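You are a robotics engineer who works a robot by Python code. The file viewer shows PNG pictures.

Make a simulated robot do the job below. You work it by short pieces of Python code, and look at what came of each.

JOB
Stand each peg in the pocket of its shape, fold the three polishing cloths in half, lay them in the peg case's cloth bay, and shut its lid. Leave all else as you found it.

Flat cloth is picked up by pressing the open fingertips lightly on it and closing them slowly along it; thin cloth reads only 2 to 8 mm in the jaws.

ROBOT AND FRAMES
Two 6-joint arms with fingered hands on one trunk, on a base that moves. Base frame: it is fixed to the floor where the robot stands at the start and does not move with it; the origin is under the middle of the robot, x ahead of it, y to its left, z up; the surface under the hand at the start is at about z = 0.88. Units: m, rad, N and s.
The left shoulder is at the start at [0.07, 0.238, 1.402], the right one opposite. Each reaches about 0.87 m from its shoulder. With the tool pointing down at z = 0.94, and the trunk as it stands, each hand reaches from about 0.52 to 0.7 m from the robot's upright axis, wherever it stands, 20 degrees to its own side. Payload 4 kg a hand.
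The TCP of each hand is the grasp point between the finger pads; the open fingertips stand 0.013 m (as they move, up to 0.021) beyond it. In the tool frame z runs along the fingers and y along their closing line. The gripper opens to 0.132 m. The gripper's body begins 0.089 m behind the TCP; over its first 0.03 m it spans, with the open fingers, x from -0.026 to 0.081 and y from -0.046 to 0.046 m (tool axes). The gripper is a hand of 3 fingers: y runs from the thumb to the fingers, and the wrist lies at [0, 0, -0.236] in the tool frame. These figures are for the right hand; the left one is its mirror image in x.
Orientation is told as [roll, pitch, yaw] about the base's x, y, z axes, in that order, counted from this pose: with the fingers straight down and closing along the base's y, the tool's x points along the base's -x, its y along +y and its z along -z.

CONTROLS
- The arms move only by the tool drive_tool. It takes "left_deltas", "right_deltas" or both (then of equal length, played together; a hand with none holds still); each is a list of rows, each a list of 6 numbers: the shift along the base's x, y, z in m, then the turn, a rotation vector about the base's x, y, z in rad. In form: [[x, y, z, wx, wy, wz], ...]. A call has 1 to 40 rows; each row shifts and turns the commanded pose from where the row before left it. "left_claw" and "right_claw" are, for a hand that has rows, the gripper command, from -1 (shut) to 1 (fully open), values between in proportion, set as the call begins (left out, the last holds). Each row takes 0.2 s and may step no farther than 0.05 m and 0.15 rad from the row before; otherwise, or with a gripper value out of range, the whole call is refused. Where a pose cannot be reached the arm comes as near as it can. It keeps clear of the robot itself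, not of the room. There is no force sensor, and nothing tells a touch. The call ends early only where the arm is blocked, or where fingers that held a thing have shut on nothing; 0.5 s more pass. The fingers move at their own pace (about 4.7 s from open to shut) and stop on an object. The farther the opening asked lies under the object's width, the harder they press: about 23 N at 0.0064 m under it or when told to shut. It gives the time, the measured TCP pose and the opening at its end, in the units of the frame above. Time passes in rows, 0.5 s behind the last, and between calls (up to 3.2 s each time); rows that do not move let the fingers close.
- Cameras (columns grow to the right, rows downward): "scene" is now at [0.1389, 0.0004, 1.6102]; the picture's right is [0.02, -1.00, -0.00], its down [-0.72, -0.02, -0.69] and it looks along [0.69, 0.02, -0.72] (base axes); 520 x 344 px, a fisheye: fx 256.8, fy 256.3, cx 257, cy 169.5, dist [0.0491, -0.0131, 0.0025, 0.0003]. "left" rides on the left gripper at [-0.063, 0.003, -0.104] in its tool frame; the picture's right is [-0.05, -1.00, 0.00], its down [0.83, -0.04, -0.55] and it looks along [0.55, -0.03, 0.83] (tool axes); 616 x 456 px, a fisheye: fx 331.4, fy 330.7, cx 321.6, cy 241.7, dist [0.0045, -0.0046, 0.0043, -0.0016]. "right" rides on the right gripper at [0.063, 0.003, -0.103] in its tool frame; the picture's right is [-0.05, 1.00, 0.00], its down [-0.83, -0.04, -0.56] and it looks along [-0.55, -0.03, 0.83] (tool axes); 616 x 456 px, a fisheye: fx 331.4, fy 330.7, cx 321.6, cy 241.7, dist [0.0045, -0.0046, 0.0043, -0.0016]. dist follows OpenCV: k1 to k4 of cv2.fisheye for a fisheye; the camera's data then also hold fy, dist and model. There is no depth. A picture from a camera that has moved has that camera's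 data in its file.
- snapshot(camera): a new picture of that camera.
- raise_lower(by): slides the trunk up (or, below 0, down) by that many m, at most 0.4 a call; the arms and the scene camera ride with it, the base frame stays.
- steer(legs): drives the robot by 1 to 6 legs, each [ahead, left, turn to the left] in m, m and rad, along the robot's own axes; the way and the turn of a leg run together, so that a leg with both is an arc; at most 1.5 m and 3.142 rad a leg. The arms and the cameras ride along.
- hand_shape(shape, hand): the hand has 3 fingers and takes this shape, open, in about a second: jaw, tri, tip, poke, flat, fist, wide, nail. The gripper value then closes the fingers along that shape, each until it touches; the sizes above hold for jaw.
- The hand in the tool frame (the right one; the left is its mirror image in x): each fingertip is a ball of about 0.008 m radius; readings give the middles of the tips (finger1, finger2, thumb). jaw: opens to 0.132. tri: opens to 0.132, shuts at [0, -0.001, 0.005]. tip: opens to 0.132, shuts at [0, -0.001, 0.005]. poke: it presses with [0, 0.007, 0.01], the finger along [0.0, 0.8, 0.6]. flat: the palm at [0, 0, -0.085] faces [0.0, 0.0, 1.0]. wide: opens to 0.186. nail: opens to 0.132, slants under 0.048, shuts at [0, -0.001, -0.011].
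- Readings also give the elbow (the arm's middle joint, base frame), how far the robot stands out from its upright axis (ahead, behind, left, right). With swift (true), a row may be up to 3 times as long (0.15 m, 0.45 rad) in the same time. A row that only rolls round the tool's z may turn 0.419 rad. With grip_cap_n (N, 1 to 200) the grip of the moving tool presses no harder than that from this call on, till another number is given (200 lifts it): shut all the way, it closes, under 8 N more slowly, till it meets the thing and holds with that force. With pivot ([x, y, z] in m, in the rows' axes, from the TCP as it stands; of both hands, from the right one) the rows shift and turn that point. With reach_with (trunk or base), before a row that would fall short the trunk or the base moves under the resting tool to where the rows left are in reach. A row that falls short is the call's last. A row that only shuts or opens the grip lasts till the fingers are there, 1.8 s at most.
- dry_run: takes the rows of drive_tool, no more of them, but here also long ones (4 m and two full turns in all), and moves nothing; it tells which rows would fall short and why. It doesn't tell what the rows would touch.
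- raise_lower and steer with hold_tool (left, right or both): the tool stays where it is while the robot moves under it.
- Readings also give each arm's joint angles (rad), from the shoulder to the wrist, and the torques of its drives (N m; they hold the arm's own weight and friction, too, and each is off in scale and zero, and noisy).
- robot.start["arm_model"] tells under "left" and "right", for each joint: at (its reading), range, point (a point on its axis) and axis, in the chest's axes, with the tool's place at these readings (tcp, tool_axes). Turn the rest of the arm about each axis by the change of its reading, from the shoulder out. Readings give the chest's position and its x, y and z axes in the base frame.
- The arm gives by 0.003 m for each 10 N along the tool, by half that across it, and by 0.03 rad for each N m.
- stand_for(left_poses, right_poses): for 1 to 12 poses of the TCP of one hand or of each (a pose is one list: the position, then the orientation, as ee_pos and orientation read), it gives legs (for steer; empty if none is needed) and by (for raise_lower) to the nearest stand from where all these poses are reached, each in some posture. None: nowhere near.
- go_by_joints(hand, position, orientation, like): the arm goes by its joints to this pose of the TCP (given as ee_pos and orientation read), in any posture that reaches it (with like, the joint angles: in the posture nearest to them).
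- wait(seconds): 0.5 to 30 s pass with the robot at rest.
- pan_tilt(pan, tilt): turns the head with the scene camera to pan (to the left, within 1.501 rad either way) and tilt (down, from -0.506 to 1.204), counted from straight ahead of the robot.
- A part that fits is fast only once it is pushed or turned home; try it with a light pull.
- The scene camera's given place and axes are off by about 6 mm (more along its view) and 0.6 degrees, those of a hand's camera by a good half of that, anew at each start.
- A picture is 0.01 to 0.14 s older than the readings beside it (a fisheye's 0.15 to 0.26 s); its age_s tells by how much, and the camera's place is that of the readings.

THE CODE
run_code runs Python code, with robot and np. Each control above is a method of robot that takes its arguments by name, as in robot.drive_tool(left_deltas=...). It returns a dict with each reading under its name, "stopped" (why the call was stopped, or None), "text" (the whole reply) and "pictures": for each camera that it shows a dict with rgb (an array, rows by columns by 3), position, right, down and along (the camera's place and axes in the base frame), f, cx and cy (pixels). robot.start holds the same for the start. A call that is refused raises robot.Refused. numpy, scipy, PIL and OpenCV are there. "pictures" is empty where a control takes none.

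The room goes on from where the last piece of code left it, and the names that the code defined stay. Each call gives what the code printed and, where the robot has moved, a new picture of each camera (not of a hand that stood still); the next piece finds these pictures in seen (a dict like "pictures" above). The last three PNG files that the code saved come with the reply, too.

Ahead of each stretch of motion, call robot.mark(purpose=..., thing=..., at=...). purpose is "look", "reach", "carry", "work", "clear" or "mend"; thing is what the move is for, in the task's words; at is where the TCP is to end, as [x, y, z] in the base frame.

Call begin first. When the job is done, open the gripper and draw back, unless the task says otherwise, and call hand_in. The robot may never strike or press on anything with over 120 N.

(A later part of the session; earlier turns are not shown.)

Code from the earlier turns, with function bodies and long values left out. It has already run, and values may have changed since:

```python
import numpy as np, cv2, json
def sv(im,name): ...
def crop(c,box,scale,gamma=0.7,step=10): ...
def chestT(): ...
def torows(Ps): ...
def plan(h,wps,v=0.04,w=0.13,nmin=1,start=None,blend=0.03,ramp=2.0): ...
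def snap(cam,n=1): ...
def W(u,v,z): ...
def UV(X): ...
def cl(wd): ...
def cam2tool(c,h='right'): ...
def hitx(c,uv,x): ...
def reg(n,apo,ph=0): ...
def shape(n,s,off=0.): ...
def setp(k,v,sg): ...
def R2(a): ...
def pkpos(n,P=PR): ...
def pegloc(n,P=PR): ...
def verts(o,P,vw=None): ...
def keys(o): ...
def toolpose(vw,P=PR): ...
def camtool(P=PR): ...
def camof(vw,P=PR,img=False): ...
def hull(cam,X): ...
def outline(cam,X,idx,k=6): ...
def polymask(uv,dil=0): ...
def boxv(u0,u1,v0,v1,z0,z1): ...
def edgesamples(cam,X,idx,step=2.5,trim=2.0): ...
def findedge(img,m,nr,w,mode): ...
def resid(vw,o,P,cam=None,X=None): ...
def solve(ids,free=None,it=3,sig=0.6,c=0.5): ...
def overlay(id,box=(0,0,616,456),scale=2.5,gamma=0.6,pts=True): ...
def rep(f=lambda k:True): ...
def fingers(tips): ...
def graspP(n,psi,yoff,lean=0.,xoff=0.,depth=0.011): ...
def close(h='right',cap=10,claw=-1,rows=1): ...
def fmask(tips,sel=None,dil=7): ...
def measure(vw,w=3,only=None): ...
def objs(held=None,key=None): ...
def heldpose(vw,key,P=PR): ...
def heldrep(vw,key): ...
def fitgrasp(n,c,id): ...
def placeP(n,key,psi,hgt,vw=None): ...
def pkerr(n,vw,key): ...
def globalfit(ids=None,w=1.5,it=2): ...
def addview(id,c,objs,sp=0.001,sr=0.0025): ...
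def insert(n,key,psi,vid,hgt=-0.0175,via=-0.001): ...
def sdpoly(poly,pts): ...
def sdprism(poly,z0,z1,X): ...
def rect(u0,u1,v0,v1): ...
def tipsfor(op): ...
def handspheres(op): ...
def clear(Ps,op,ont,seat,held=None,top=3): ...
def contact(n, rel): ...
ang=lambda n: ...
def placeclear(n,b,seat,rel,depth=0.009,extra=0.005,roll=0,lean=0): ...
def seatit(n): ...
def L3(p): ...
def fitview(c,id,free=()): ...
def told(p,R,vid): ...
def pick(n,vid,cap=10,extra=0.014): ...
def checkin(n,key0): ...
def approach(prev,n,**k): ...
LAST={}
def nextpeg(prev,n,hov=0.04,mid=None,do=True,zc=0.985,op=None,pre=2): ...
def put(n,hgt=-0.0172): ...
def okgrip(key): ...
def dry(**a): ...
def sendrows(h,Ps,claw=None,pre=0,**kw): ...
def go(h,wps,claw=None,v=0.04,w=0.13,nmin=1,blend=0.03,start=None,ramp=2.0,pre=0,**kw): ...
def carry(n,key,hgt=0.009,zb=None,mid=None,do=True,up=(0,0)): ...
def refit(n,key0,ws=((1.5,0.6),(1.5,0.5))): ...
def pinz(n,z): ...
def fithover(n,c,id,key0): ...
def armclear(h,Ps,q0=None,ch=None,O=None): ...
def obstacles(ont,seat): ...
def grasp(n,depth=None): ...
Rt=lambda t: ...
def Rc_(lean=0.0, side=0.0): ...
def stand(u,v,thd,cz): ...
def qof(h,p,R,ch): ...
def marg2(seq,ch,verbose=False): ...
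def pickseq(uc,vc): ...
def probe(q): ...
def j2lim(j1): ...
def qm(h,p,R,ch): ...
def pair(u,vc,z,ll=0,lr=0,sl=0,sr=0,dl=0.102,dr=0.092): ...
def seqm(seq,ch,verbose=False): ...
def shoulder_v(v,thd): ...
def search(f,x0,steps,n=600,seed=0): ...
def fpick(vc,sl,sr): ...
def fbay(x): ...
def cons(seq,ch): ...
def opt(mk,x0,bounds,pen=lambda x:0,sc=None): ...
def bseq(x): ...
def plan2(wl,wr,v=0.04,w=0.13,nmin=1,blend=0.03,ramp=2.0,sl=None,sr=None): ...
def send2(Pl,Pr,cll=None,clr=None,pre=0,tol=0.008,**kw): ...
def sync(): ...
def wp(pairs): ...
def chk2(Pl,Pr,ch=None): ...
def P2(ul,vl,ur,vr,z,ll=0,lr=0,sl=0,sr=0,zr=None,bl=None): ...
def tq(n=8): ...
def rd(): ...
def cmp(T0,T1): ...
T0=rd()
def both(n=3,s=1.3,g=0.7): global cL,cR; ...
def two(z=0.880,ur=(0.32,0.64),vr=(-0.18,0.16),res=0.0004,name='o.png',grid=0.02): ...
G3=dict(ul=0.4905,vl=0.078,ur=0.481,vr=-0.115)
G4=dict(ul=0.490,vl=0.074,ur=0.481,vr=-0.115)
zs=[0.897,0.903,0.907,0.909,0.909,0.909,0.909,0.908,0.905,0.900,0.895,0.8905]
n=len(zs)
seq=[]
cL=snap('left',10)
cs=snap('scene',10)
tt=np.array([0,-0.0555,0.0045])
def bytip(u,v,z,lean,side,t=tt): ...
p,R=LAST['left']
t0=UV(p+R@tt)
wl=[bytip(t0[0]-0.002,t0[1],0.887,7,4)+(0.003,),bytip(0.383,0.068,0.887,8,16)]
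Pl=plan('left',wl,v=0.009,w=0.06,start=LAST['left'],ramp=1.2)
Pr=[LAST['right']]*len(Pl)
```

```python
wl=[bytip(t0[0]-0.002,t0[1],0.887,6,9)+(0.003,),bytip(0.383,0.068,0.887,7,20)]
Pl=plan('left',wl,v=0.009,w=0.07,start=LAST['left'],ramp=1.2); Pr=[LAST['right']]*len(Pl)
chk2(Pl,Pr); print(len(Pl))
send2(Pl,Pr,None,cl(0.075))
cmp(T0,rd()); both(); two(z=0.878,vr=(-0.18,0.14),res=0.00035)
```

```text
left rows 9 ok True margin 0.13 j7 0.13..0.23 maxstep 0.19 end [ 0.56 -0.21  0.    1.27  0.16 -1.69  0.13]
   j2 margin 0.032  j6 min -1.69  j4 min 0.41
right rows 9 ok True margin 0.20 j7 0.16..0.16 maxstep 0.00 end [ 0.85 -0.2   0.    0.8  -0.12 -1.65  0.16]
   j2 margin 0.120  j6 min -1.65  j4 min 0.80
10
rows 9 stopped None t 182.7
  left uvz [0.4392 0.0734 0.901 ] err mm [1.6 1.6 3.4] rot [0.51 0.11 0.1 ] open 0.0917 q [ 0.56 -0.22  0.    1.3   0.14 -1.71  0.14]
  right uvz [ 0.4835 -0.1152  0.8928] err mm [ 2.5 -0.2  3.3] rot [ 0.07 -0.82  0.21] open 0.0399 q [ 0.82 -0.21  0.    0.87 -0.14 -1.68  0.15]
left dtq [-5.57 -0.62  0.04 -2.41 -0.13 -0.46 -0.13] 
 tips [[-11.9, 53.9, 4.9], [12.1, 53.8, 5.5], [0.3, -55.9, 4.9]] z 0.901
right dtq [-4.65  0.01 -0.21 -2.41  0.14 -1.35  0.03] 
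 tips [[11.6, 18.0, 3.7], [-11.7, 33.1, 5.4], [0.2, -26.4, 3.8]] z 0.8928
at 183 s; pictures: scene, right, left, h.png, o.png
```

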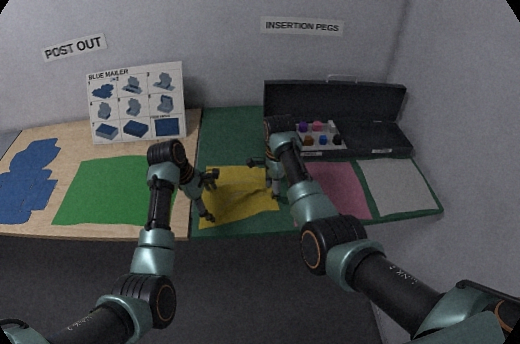

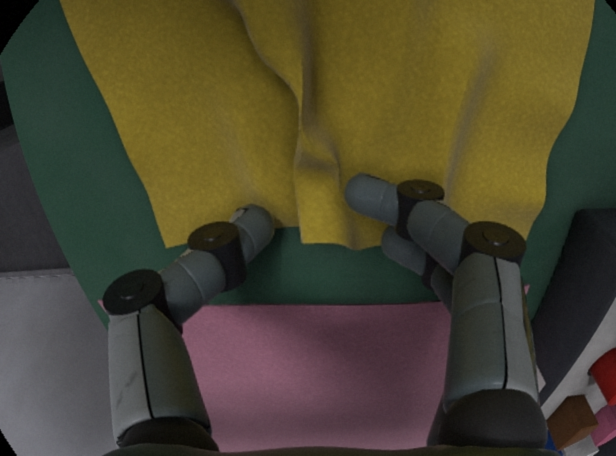

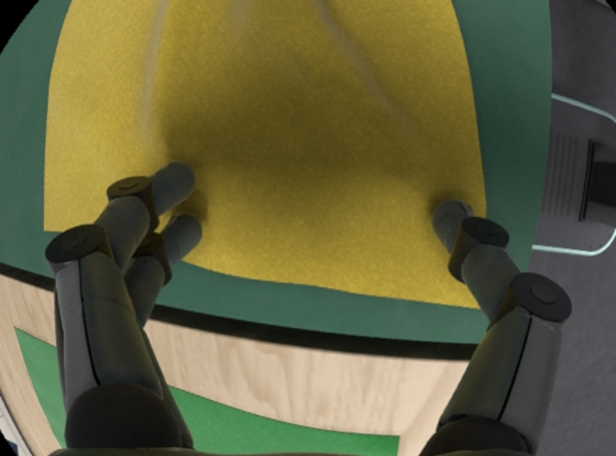

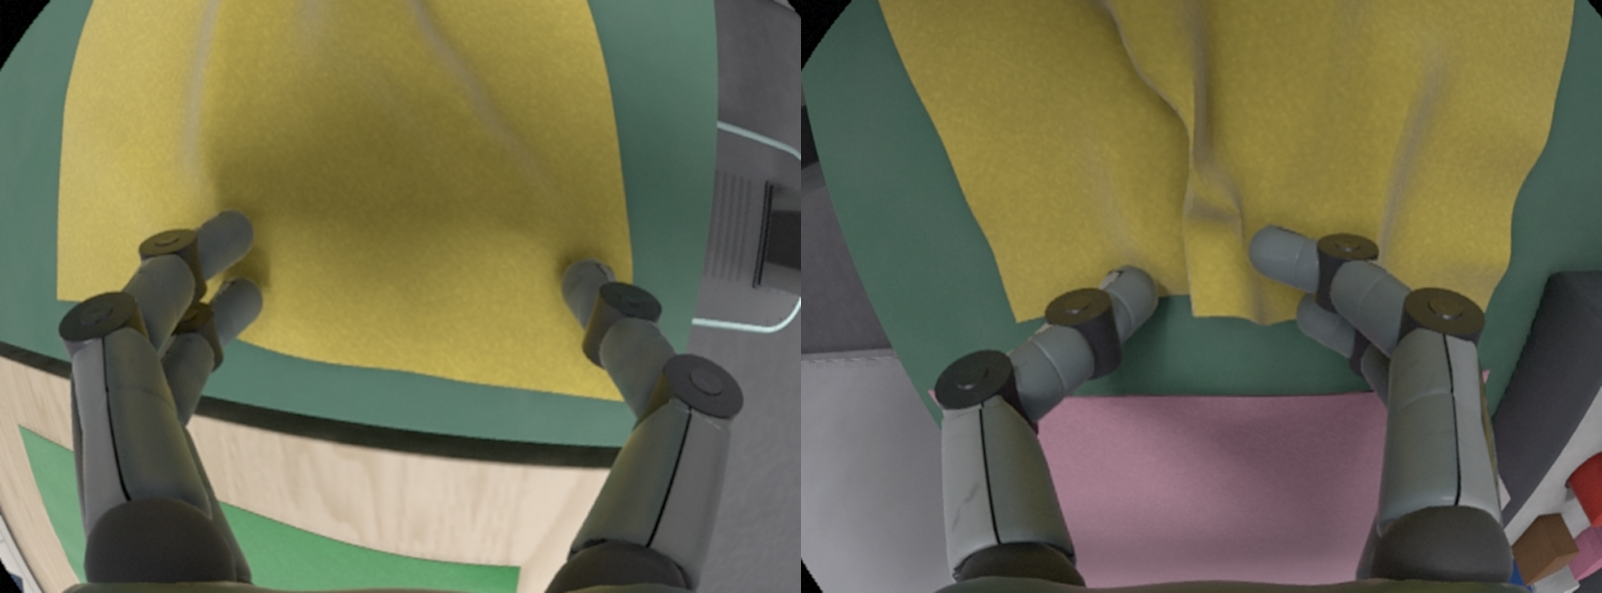

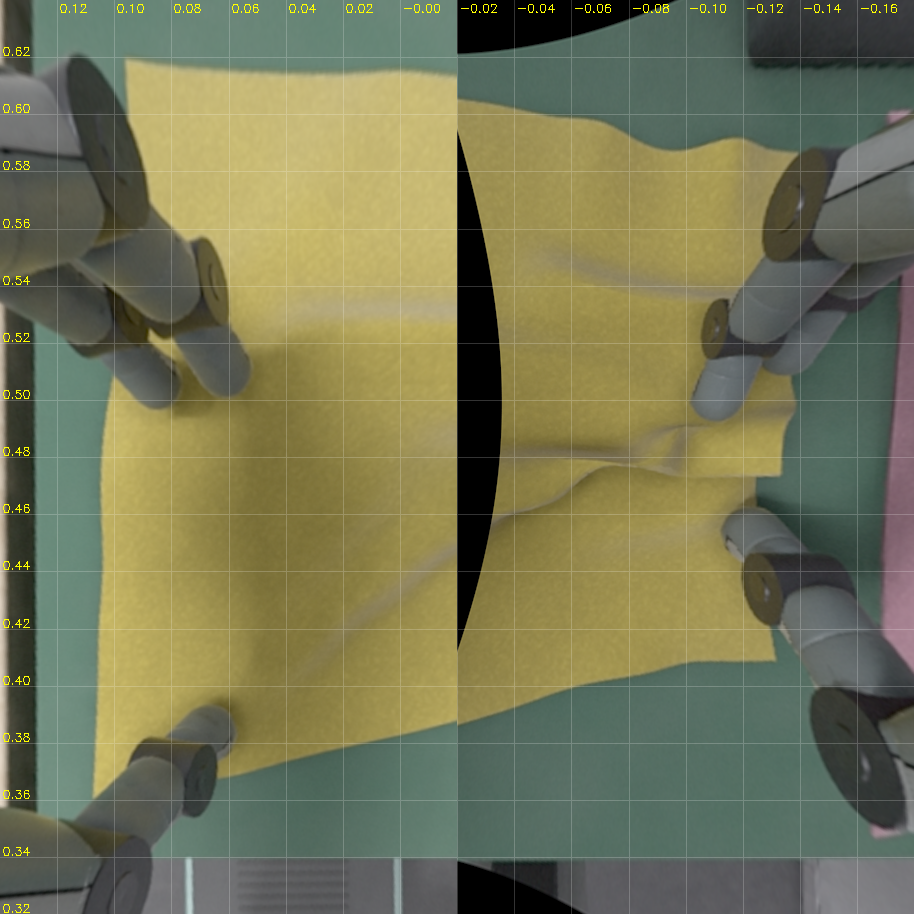

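```python
cL=snap('left',12); im=crop(cL,(40,60,300,320),4,1.0,20).astype(np.float32); im=np.clip((im-im.mean((0,1)))*2.2+128,0,255).astype(np.uint8); sv(im,'z.png')
cs=snap('scene',16); sv(crop(cs,(180,140,300,235),8,0.7,20),'s.png')
```

```text
at 183 s; pictures: z.png, s.png
```

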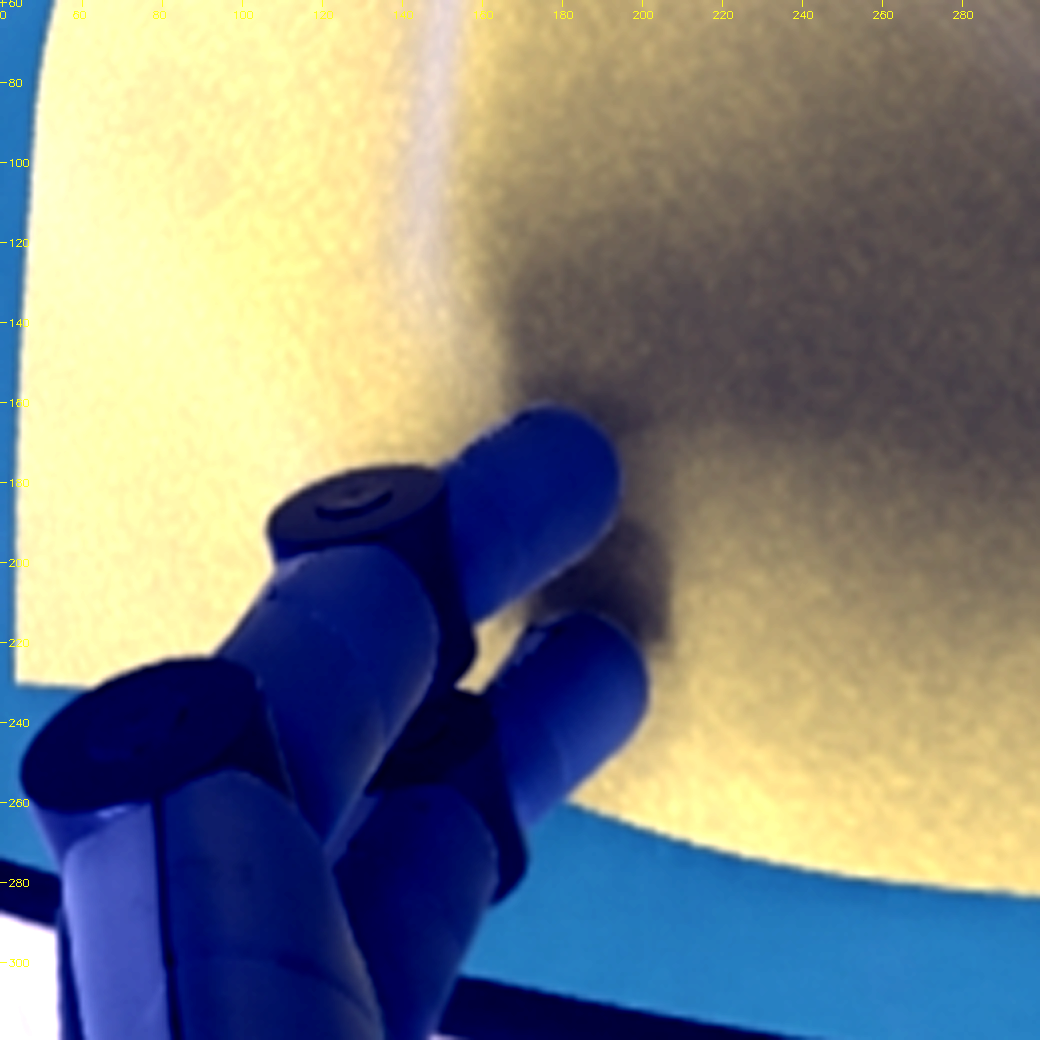

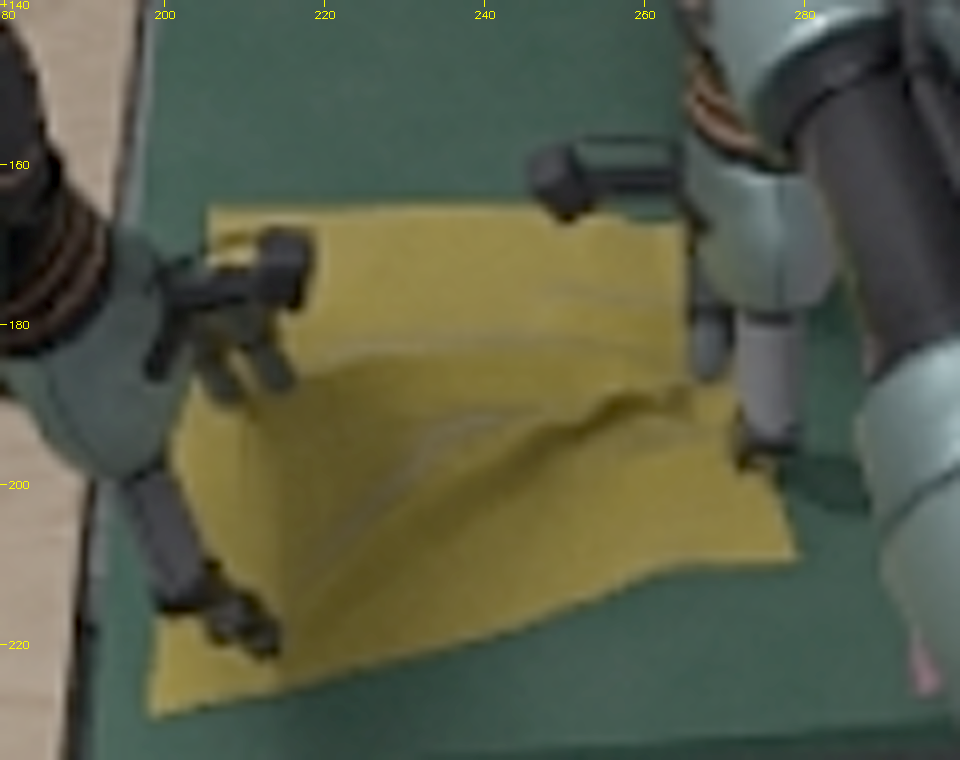

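```python
ttr=np.array([0,-0.0285,0.004])
p,R=LAST['right']; t0r=UV(p+R@ttr); print(t0r)
p,R=LAST['left']; t0l=UV(p+R@tt); print(t0l)
wr=[bytip(t0r[0]+0.001,t0r[1],0.8865,17,-10,ttr)+(0.003,),bytip(0.388,-0.121,0.8865,18,-24,ttr)]
wl=[bytip(t0l[0],t0l[1],0.8875,10,22)+(0.003,),bytip(t0l[0],t0l[1],0.8875,14,26)]
Pl,Pr=plan2(wl,wr,v=0.011,w=0.11,ramp=1.2)
chk2(Pl,Pr); print(len(Pl))
print(robot.dry_run(left_deltas=torows(Pl),right_deltas=torows(Pr))['text'][:300])
print([np.round(UV(p+R@ttr),4).tolist() for p,R in Pr])
```

```text
[ 0.45253599 -0.11496292  0.88525161]
[0.383 0.068 0.887]
left rows 10 ok True margin 0.19 j7 0.13..0.14 maxstep 0.02 end [ 0.45 -0.18  0.    1.44  0.27 -1.61  0.14]
   j2 margin 0.025  j6 min -1.69  j4 min 1.28
right rows 10 ok True margin 0.20 j7 0.11..0.16 maxstep 0.18 end [ 0.3  -0.04  0.    1.65  0.35 -1.6   0.16]
   j2 margin 0.067  j6 min -1.66  j4 min 0.82
11
every row is in reach
left fingertips at the last pose, as now bent (base frame): [[0.466, 0.165, 0.916], [0.462, 0.186, 0.905], [0.362, 0.144, 0.887]]
right fingertips at the last pose, as now bent (base frame): [[0.446, -0.028, 0.904], [0.464, -0.048, 0.897], [0.405, -0.042, 0.887]]
[[0.4525, -0.115, 0.8853], [0.4525, -0.1151, 0.8854], [0.4528, -0.1151, 0.8857], [0.4531, -0.115, 0.886], [0.4478, -0.1155, 0.8865], [0.4369, -0.1165, 0.8864], [0.4261, -0.1175, 0.8864], [0.4153, -0.1185, 0.8864], [0.4044, -0.1195, 0.8864], [0.3936, -0.1205, 0.8865], [0.388, -0.121, 0.8865]]
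at 183 s; pictures: scene
```

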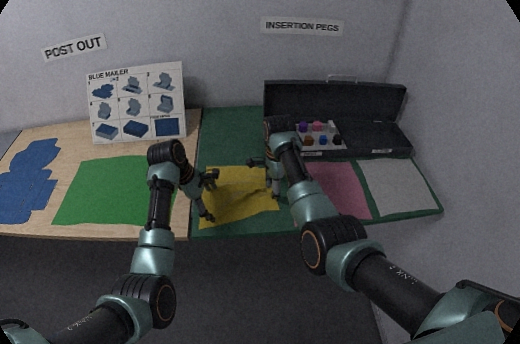

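```python
wr=[bytip(t0r[0]+0.002,t0r[1],0.8865,17,-10,ttr)+(0.003,),bytip(0.388,-0.121,0.8865,18,-21,ttr)]
Pl,Pr=plan2(wl,wr,v=0.011,w=0.11,ramp=1.2)
robot.mark(purpose='mend',thing='yellow polishing cloth: smooth out the pleat',at=[float(x) for x in Pr[-1][0]])
send2(Pl,Pr,cl(0.114),cl(0.041))
cmp(T0,rd()); both(); two(z=0.878,vr=(-0.18,0.14),res=0.00035)
cs=snap('scene',10); sv(crop(cs,(180,140,300,235),8,0.7,20),'s.png')
```

```text
rows 11 stopped None t 185.5
  left uvz [0.4322 0.0766 0.9077] err mm [-3.6  0.8  4.2] rot [-0.12  1.1  -0.32] open 0.1135 q [ 0.45 -0.17  0.    1.45  0.27 -1.65  0.15]
  right uvz [ 0.4154 -0.1253  0.9026] err mm [1.6 0.2 4.3] rot [ 0.04 -0.64 -0.14] open 0.0422 q [ 0.3  -0.08  0.    1.67  0.26 -1.62  0.15]
left dtq [-3.89  0.72  0.01 -1.68 -1.02  1.39 -0.32] 
 tips [[-12.0, 65.2, 4.8], [12.4, 65.7, 5.6], [-0.3, -65.8, 3.7]] z 0.9077
right dtq [-10.4    2.14  -0.12  -3.07  -0.44  -1.86  -0.07] 
 tips [[11.9, 28.1, 5.2], [-12.2, 29.9, 6.3], [-0.2, -28.9, 3.4]] z 0.9026
at 185 s; pictures: scene, right, left, h.png, o.png, s.png
```

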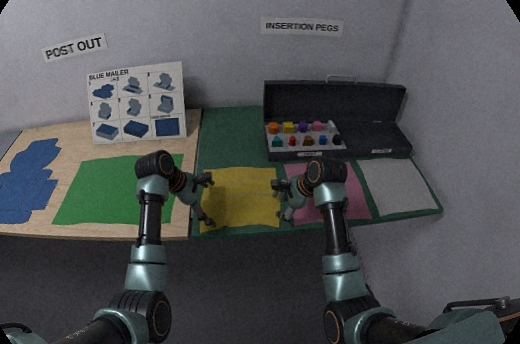

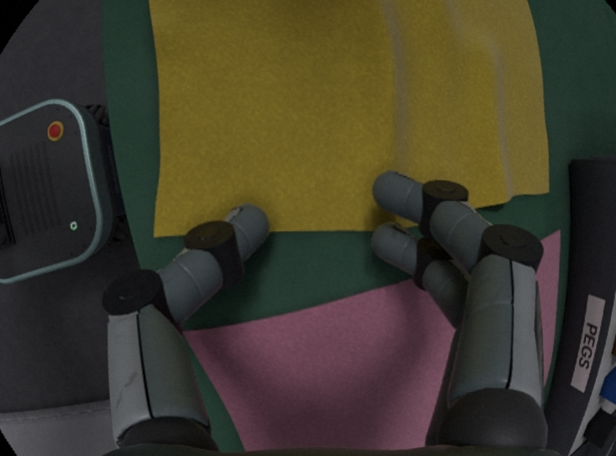

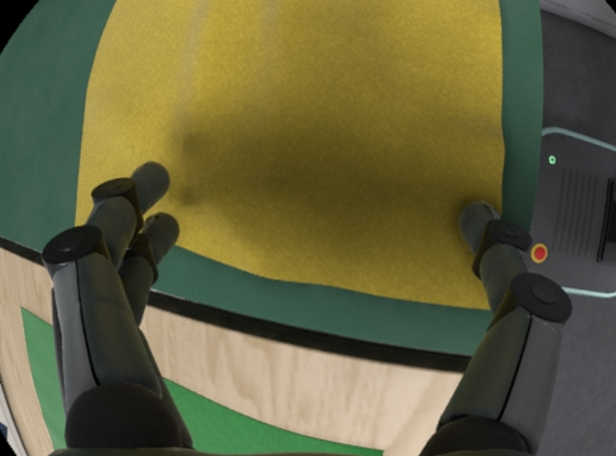

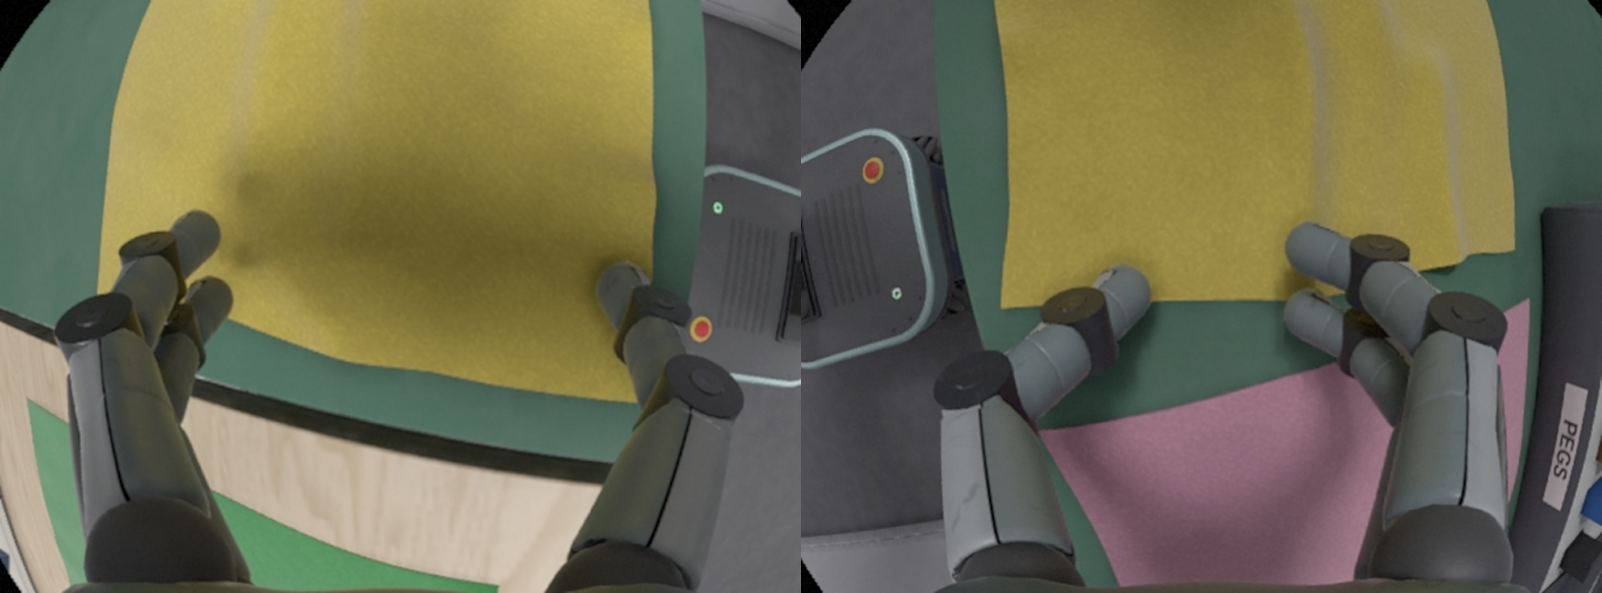

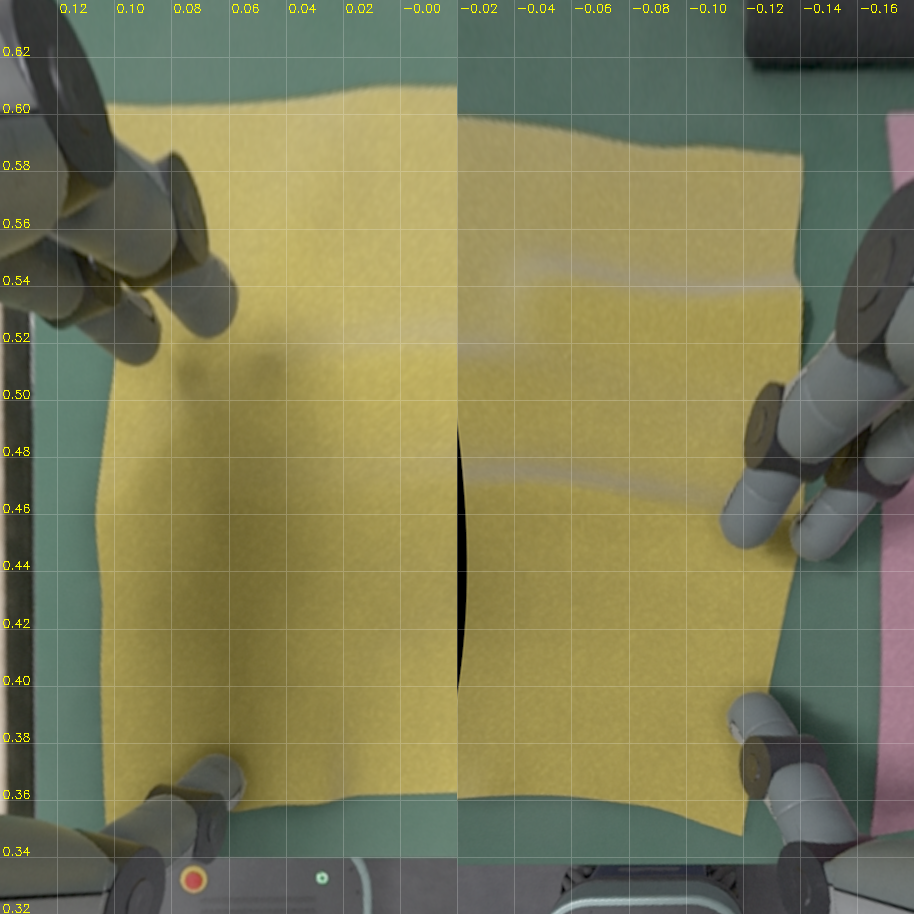

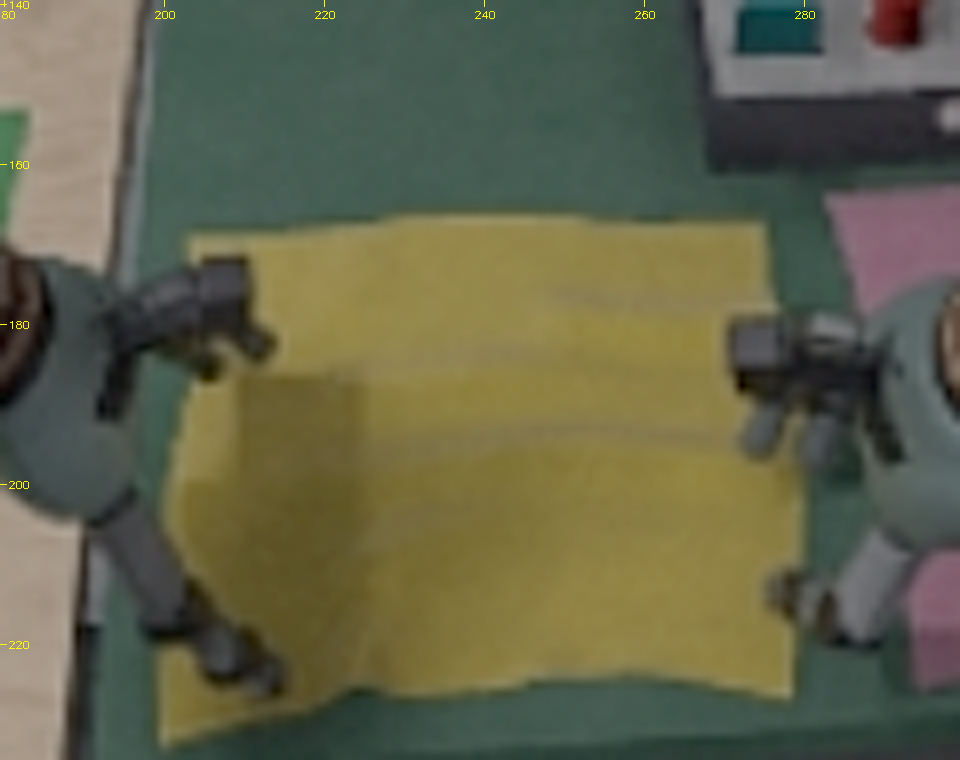

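```python
G=dict(ul=0.4865,vl=0.077,ur=0.479,vr=-0.113)
robot.mark(purpose='reach',thing='yellow polishing cloth',at=[float(x) for x in W(G['ur'],G['vr'],0.894)])
def up2(dz,bl=0.006): return {'left':(LAST['left'][0]+[0,0,dz],LAST['left'][1]),'right':(LAST['right'][0]+[0,0,dz],LAST['right'][1]),'bl':bl}
u1=up2(0.016)
Pl0=[LAST['left']]; Pr0=[LAST['right']]
Pl,Pr=plan2(*wp([P2(**G,z=0.912,ll=1,lr=1,sl=3,sr=-1.5,bl=0.012),P2(**G,z=0.8905,zr=0.890,sl=2.5,sr=-1)]),v=0.012,w=0.09,ramp=1.5,sl=u1['left'],sr=u1['right'])
Pl=Pl0+Pl; Pr=Pr0+Pr
chk2(Pl,Pr)
send2(Pl,Pr,cl(0.045),cl(0.045))
cmp(T0,rd()); both(); two(z=0.878,vr=(-0.18,0.14),res=0.00035)
```

```text
left rows 10 ok True margin 0.13 j7 0.14..0.21 maxstep 0.18 end [ 1.   -0.26  0.    0.5  -0.1  -1.52  0.21]
   j2 margin 0.033  j6 min -1.69  j4 min 0.50
right rows 10 ok True margin 0.20 j7 0.13..0.16 maxstep 0.17 end [ 0.85 -0.2   0.    0.79 -0.11 -1.66  0.16]
   j2 margin 0.082  j6 min -1.75  j4 min 0.79
rows 10 stopped None t 188.0
  left uvz [0.4871 0.0774 0.8946] err mm [0.6 0.4 4.1] rot [ 0.59 -0.41  0.01] open 0.0465 q [ 0.94 -0.27  0.    0.63 -0.13 -1.58  0.2 ]
  right uvz [ 0.4792 -0.1138  0.8938] err mm [ 0.2 -0.8  3.8] rot [ 0.05 -0.4   0.1 ] open 0.0459 q [ 0.83 -0.21  0.    0.86 -0.12 -1.69  0.15]
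left dtq [-2.77 -0.43  0.28 -2.36  0.06 -0.08 -0.05] 
 tips [[-12.1, 30.6, 3.9], [11.6, 30.7, 5.8], [0.3, -31.1, 4.2]] z 0.8946
right dtq [-3.21  0.14  0.04 -2.14  0.22  0.19  0.01] 
 tips [[12.0, 31.0, 5.7], [-12.6, 31.7, 4.7], [0.1, -32.1, 4.7]] z 0.8938
at 188 s; pictures: scene, right, left, h.png, o.png
```

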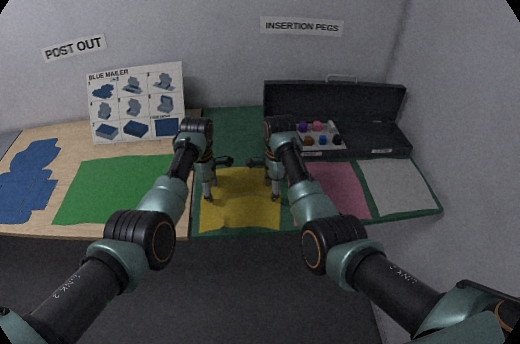

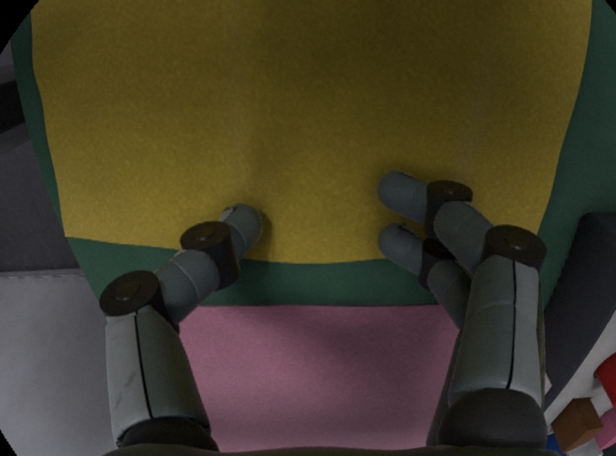

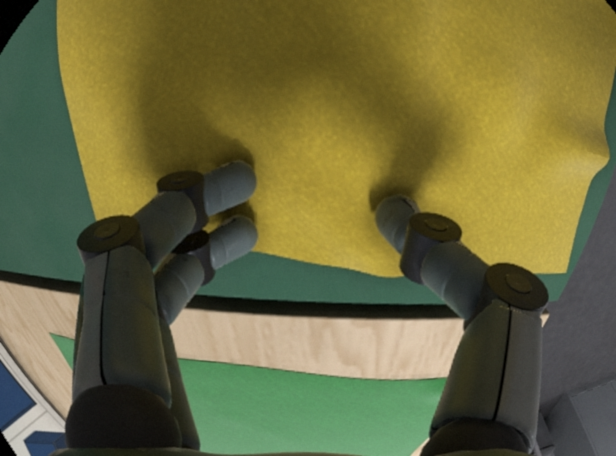

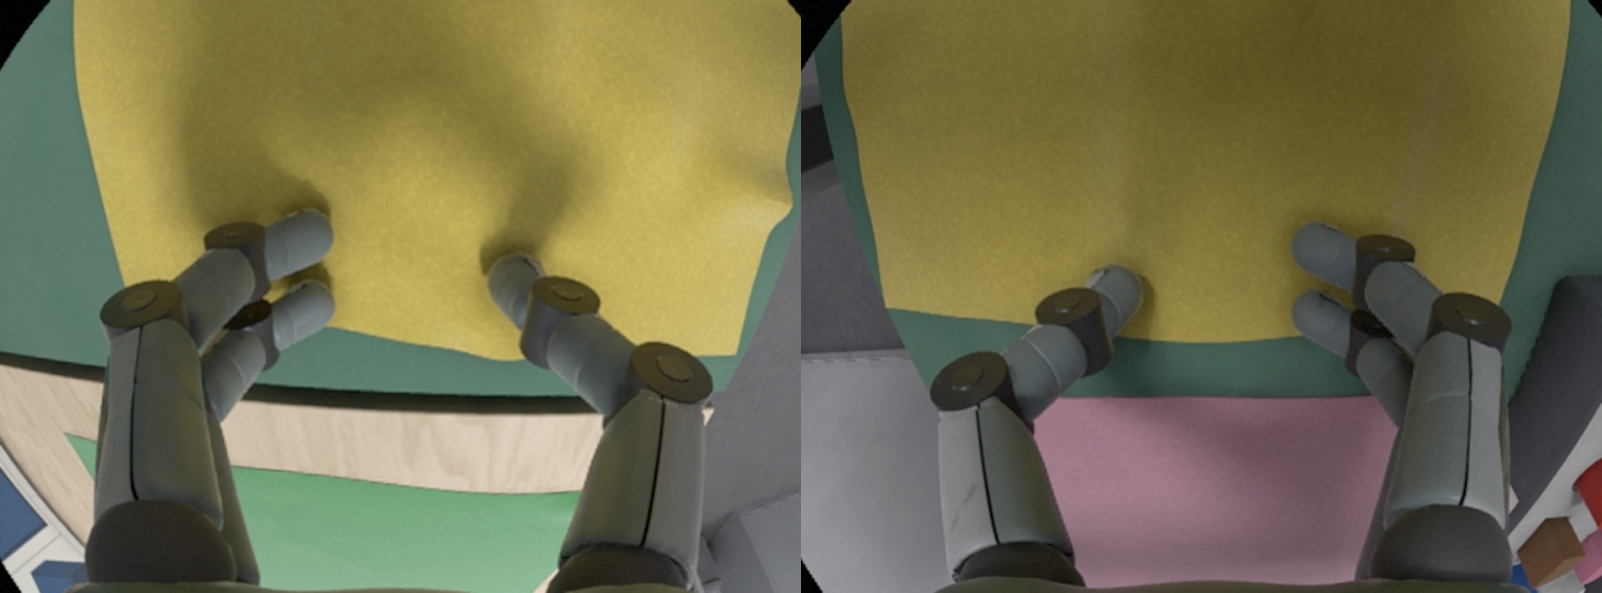

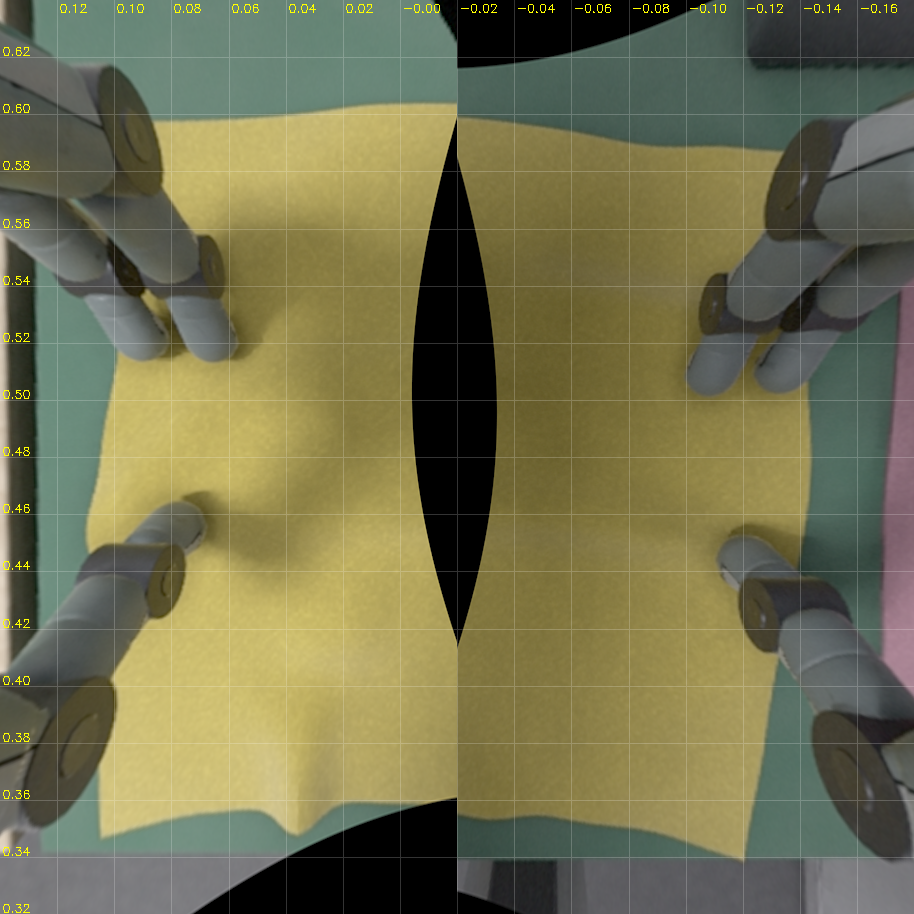

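```python
robot.mark(purpose='work',thing='yellow polishing cloth: pinch the midline to fold it',at=[float(x) for x in W(G['ur'],G['vr'],0.894)])
def hold2(n,cll=None,clr=None,**kw):
    return send2([LAST['left']]*(n+1),[LAST['right']]*(n+1),cll,clr,**kw)
e=P2(**G,z=0.8906,zr=0.8901,ll=0.3,lr=0.3,sl=2.5,sr=-1.5)
send2([LAST['left']]+[e['left']]*5,[LAST['right']]+[e['right']]*5,cl(0.008),cl(0.008),grip_cap_n=25)
cmp(T0,rd()); both(); two(z=0.878,vr=(-0.18,0.14),res=0.00035)
```

```text
rows 5 stopped None t 189.5
  left uvz [0.4876 0.0768 0.8927] err mm [ 1.1 -0.2  2.1] rot [ 0.15 -0.25  0.  ] open 0.0106 q [ 0.93 -0.27  0.    0.65 -0.12 -1.58  0.2 ]
  right uvz [ 0.4805 -0.1134  0.8917] err mm [ 1.5 -0.4  1.6] rot [-0.07 -0.29  0.1 ] open 0.0139 q [ 0.82 -0.2   0.    0.87 -0.12 -1.68  0.15]
left dtq [-1.38  0.58  0.11 -1.31 -0.14 -0.21 -0.01] 
 tips [[-11.9, 8.5, 2.2], [12.0, 5.2, -0.4], [0.4, -2.7, -0.6]] z 0.8927
right dtq [-2.3   0.1  -0.01 -1.25  0.13 -0.63 -0.03] 
 tips [[11.7, 8.6, 3.6], [-12.2, 10.0, 2.1], [0.0, -6.5, -0.9]] z 0.8917
at 190 s; pictures: scene, right, left, h.png, o.png
```

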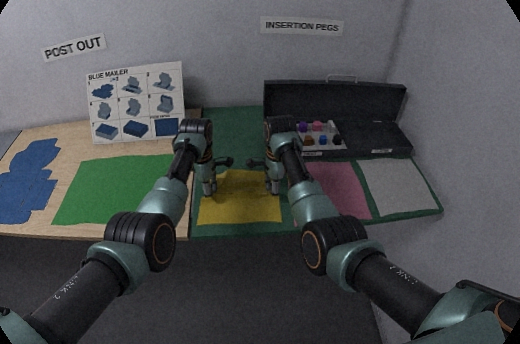

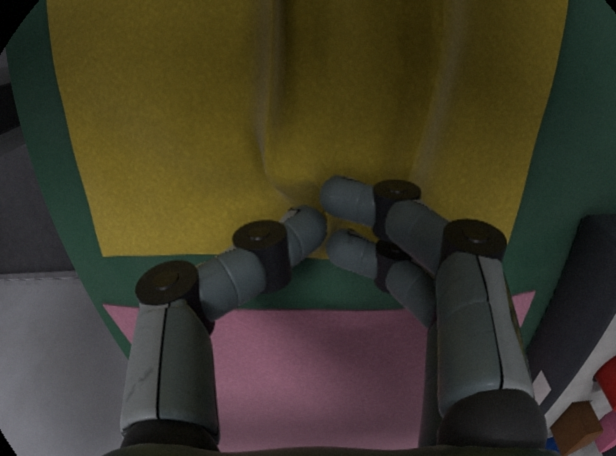

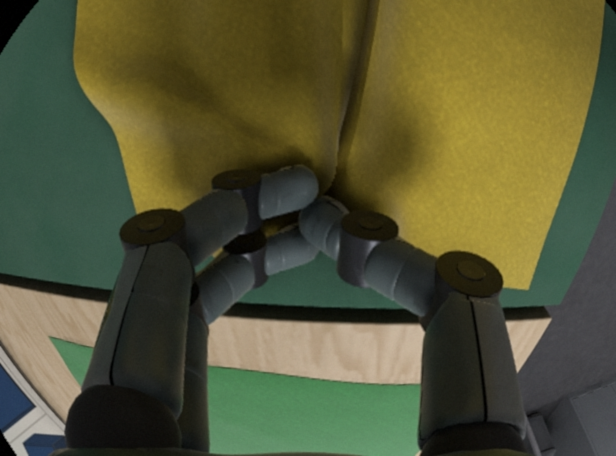

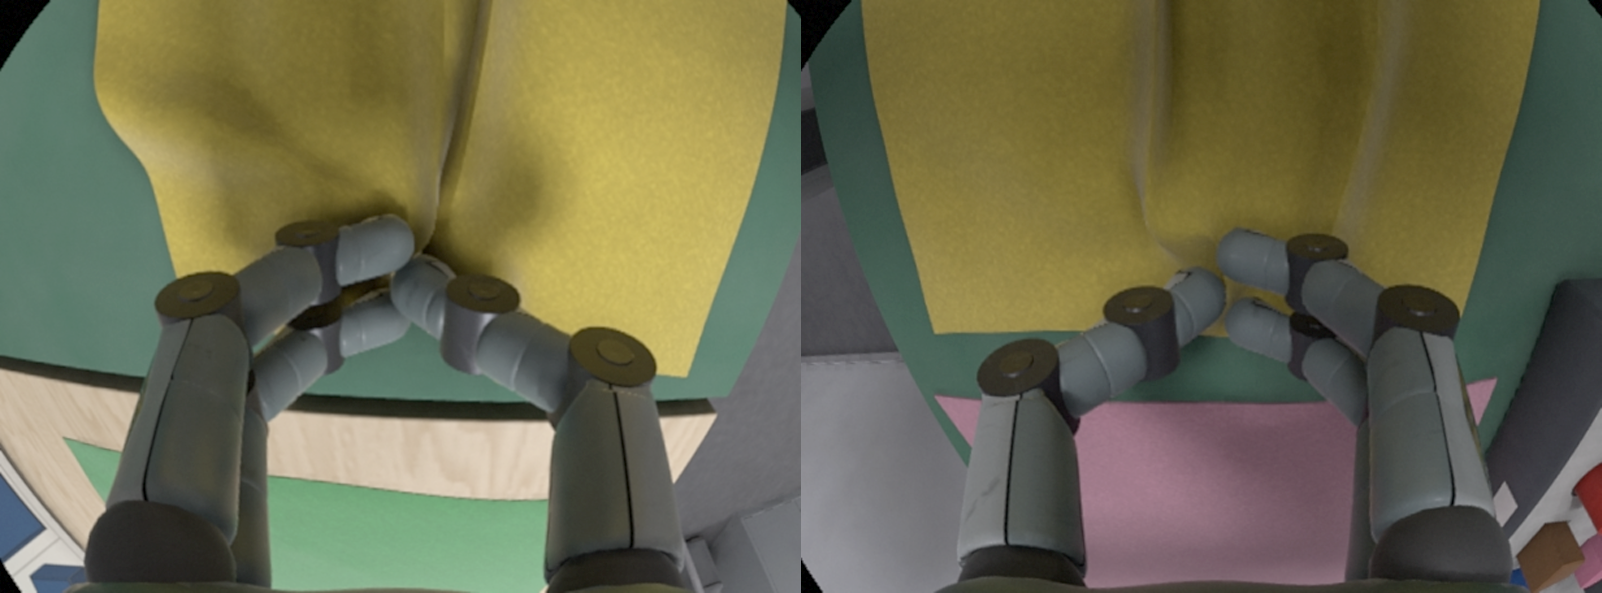

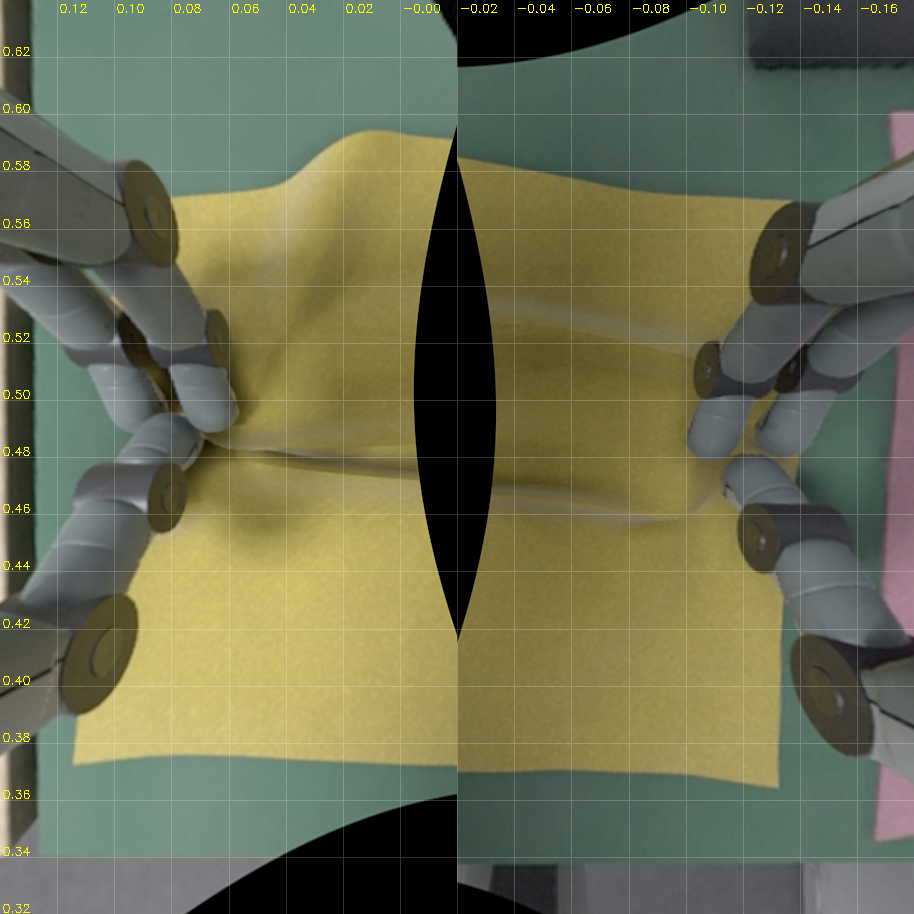

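```python
cL=snap('left',12); cR=snap('right',12)
a=crop(cL,(220,110,420,300),4,0.55,20); b=crop(cR,(220,110,420,300),4,0.5,20); sv(np.hstack([a,b]),'z.png')
cs=snap('scene',16); sv(crop(cs,(180,140,300,235),8,0.7,20),'s.png')
```

```text
at 190 s; pictures: z.png, s.png
```

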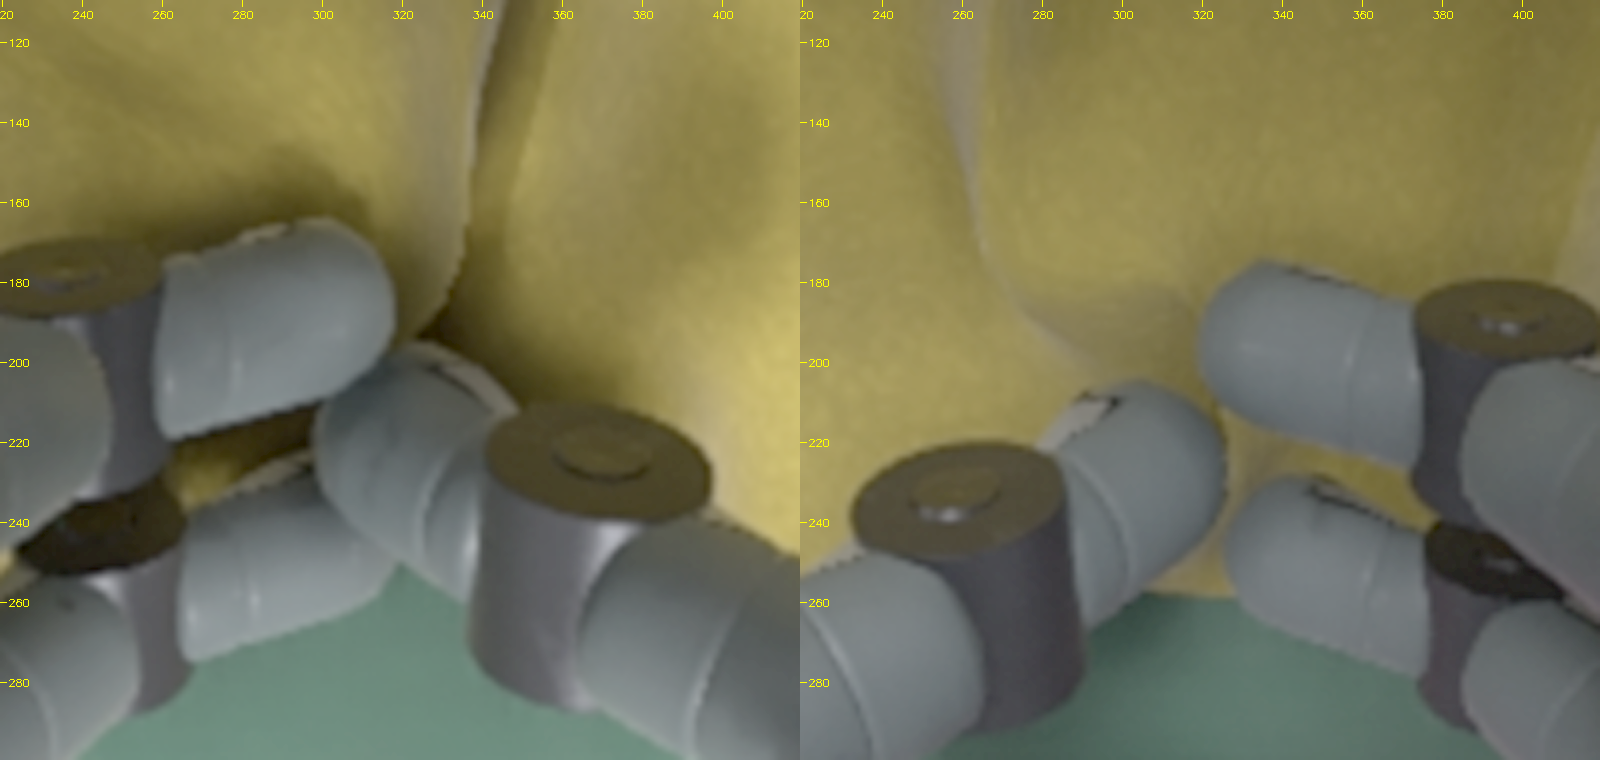

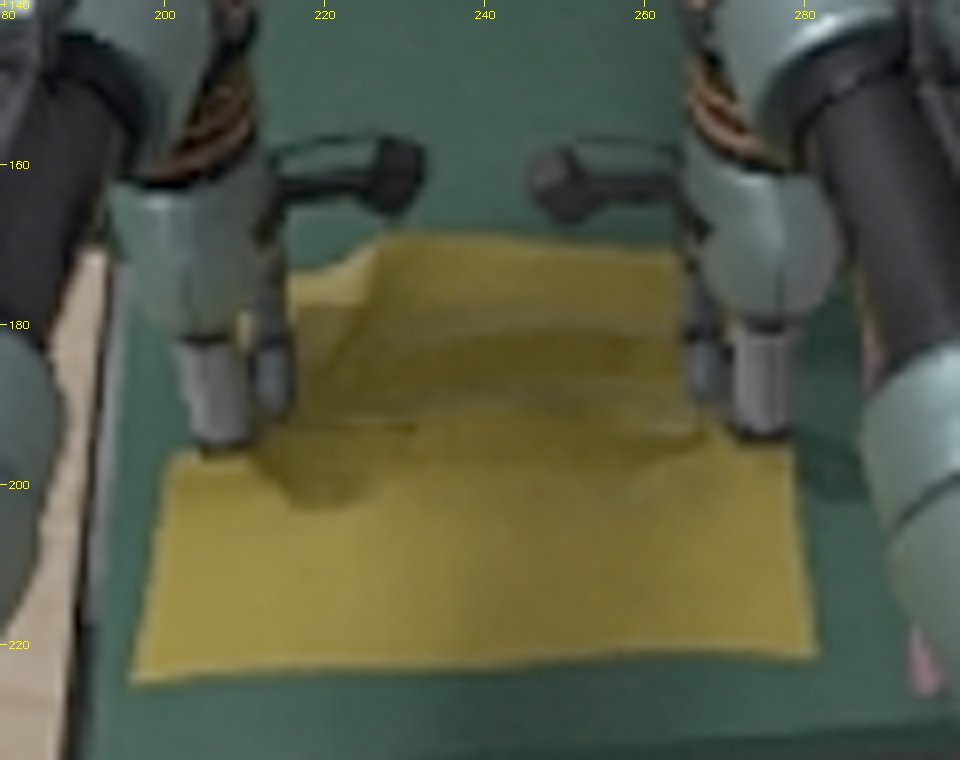

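```python
def tipv(h,which,op):
    y=op/2+0.008; s=1 if h=='left' else -1   # outer finger: tool x=+0.012 (left), -0.012 (right)
    return {'thumb':np.array([0,-y-0.001,0.004]),'outer':np.array([0.012*s,y,0.0053]),'inner':np.array([-0.012*s,y,0.0053])}[which]
op=0.034
fl,fr=tipv('left','outer',op),tipv('right','outer',op)
def fp(ul,ur,z,lean,sl,sr,vl=0.082,vr=-0.112,bl=0.004):
    return {'left':bytip(ul,vl,z,lean,sl,fl),'right':bytip(ur,vr,z,lean,sr,fr),'bl':bl}
seqA=[up2(0.016,0.008),fp(0.440,0.432,0.903,-8,7,-4,bl=0.01),fp(0.440,0.432,0.8862,-8,7,-4)]
seqB=[fp(0.390,0.386,0.8862,-9,14,-10)]
Pl,Pr=plan2(*wp(seqA+seqB),v=0.012,w=0.09,ramp=1.5); chk2(Pl,Pr)
print(robot.dry_run(left_deltas=torows(Pl),right_deltas=torows(Pr))['text'][:200])
ch=chestT()
for s_ in (2,4,6): seqm([P2(0.450,0.077,0.445,-0.113,0.891,0.3,0.3,s_,-1.5)],ch,True)
```

```text
left rows 14 ok True margin 0.02 j7 0.13..0.20 maxstep 0.08 end [ 0.55 -0.27  0.    1.3   0.03 -1.99  0.13]
   j2 margin -0.031  j6 min -1.99  j4 min 0.58
right rows 14 ok False margin 0.00 j7 0.13..0.15 maxstep 0.06 end [ 0.51 -0.22  0.    1.38  0.   -2.01  0.13]
   j2 margin 0.012  j6 min -2.01  j4 min 0.84
left hand would fall short: row 10, 11, 12, 13, 14 (row 10: the arm would meet the robot's body; short by 0.008 m and 0.017 rad; the last pose is in reach with the trunk moved by 0.15 m; with reach_wi
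   left -0.013 [ 0.75 -0.31  0.    0.95 -0.19 -1.71  0.17]
   right 0.051 [ 0.68 -0.23  0.    1.1  -0.15 -1.78  0.13]
   left -0.0 [ 0.75 -0.29  0.    0.96 -0.15 -1.71  0.16]
   right 0.051 [ 0.68 -0.23  0.    1.1  -0.15 -1.78  0.13]
   left 0.013 [ 0.74 -0.28  0.    0.98 -0.11 -1.71  0.16]
   right 0.051 [ 0.68 -0.23  0.    1.1  -0.15 -1.78  0.13]
at 190 s; pictures: scene
```

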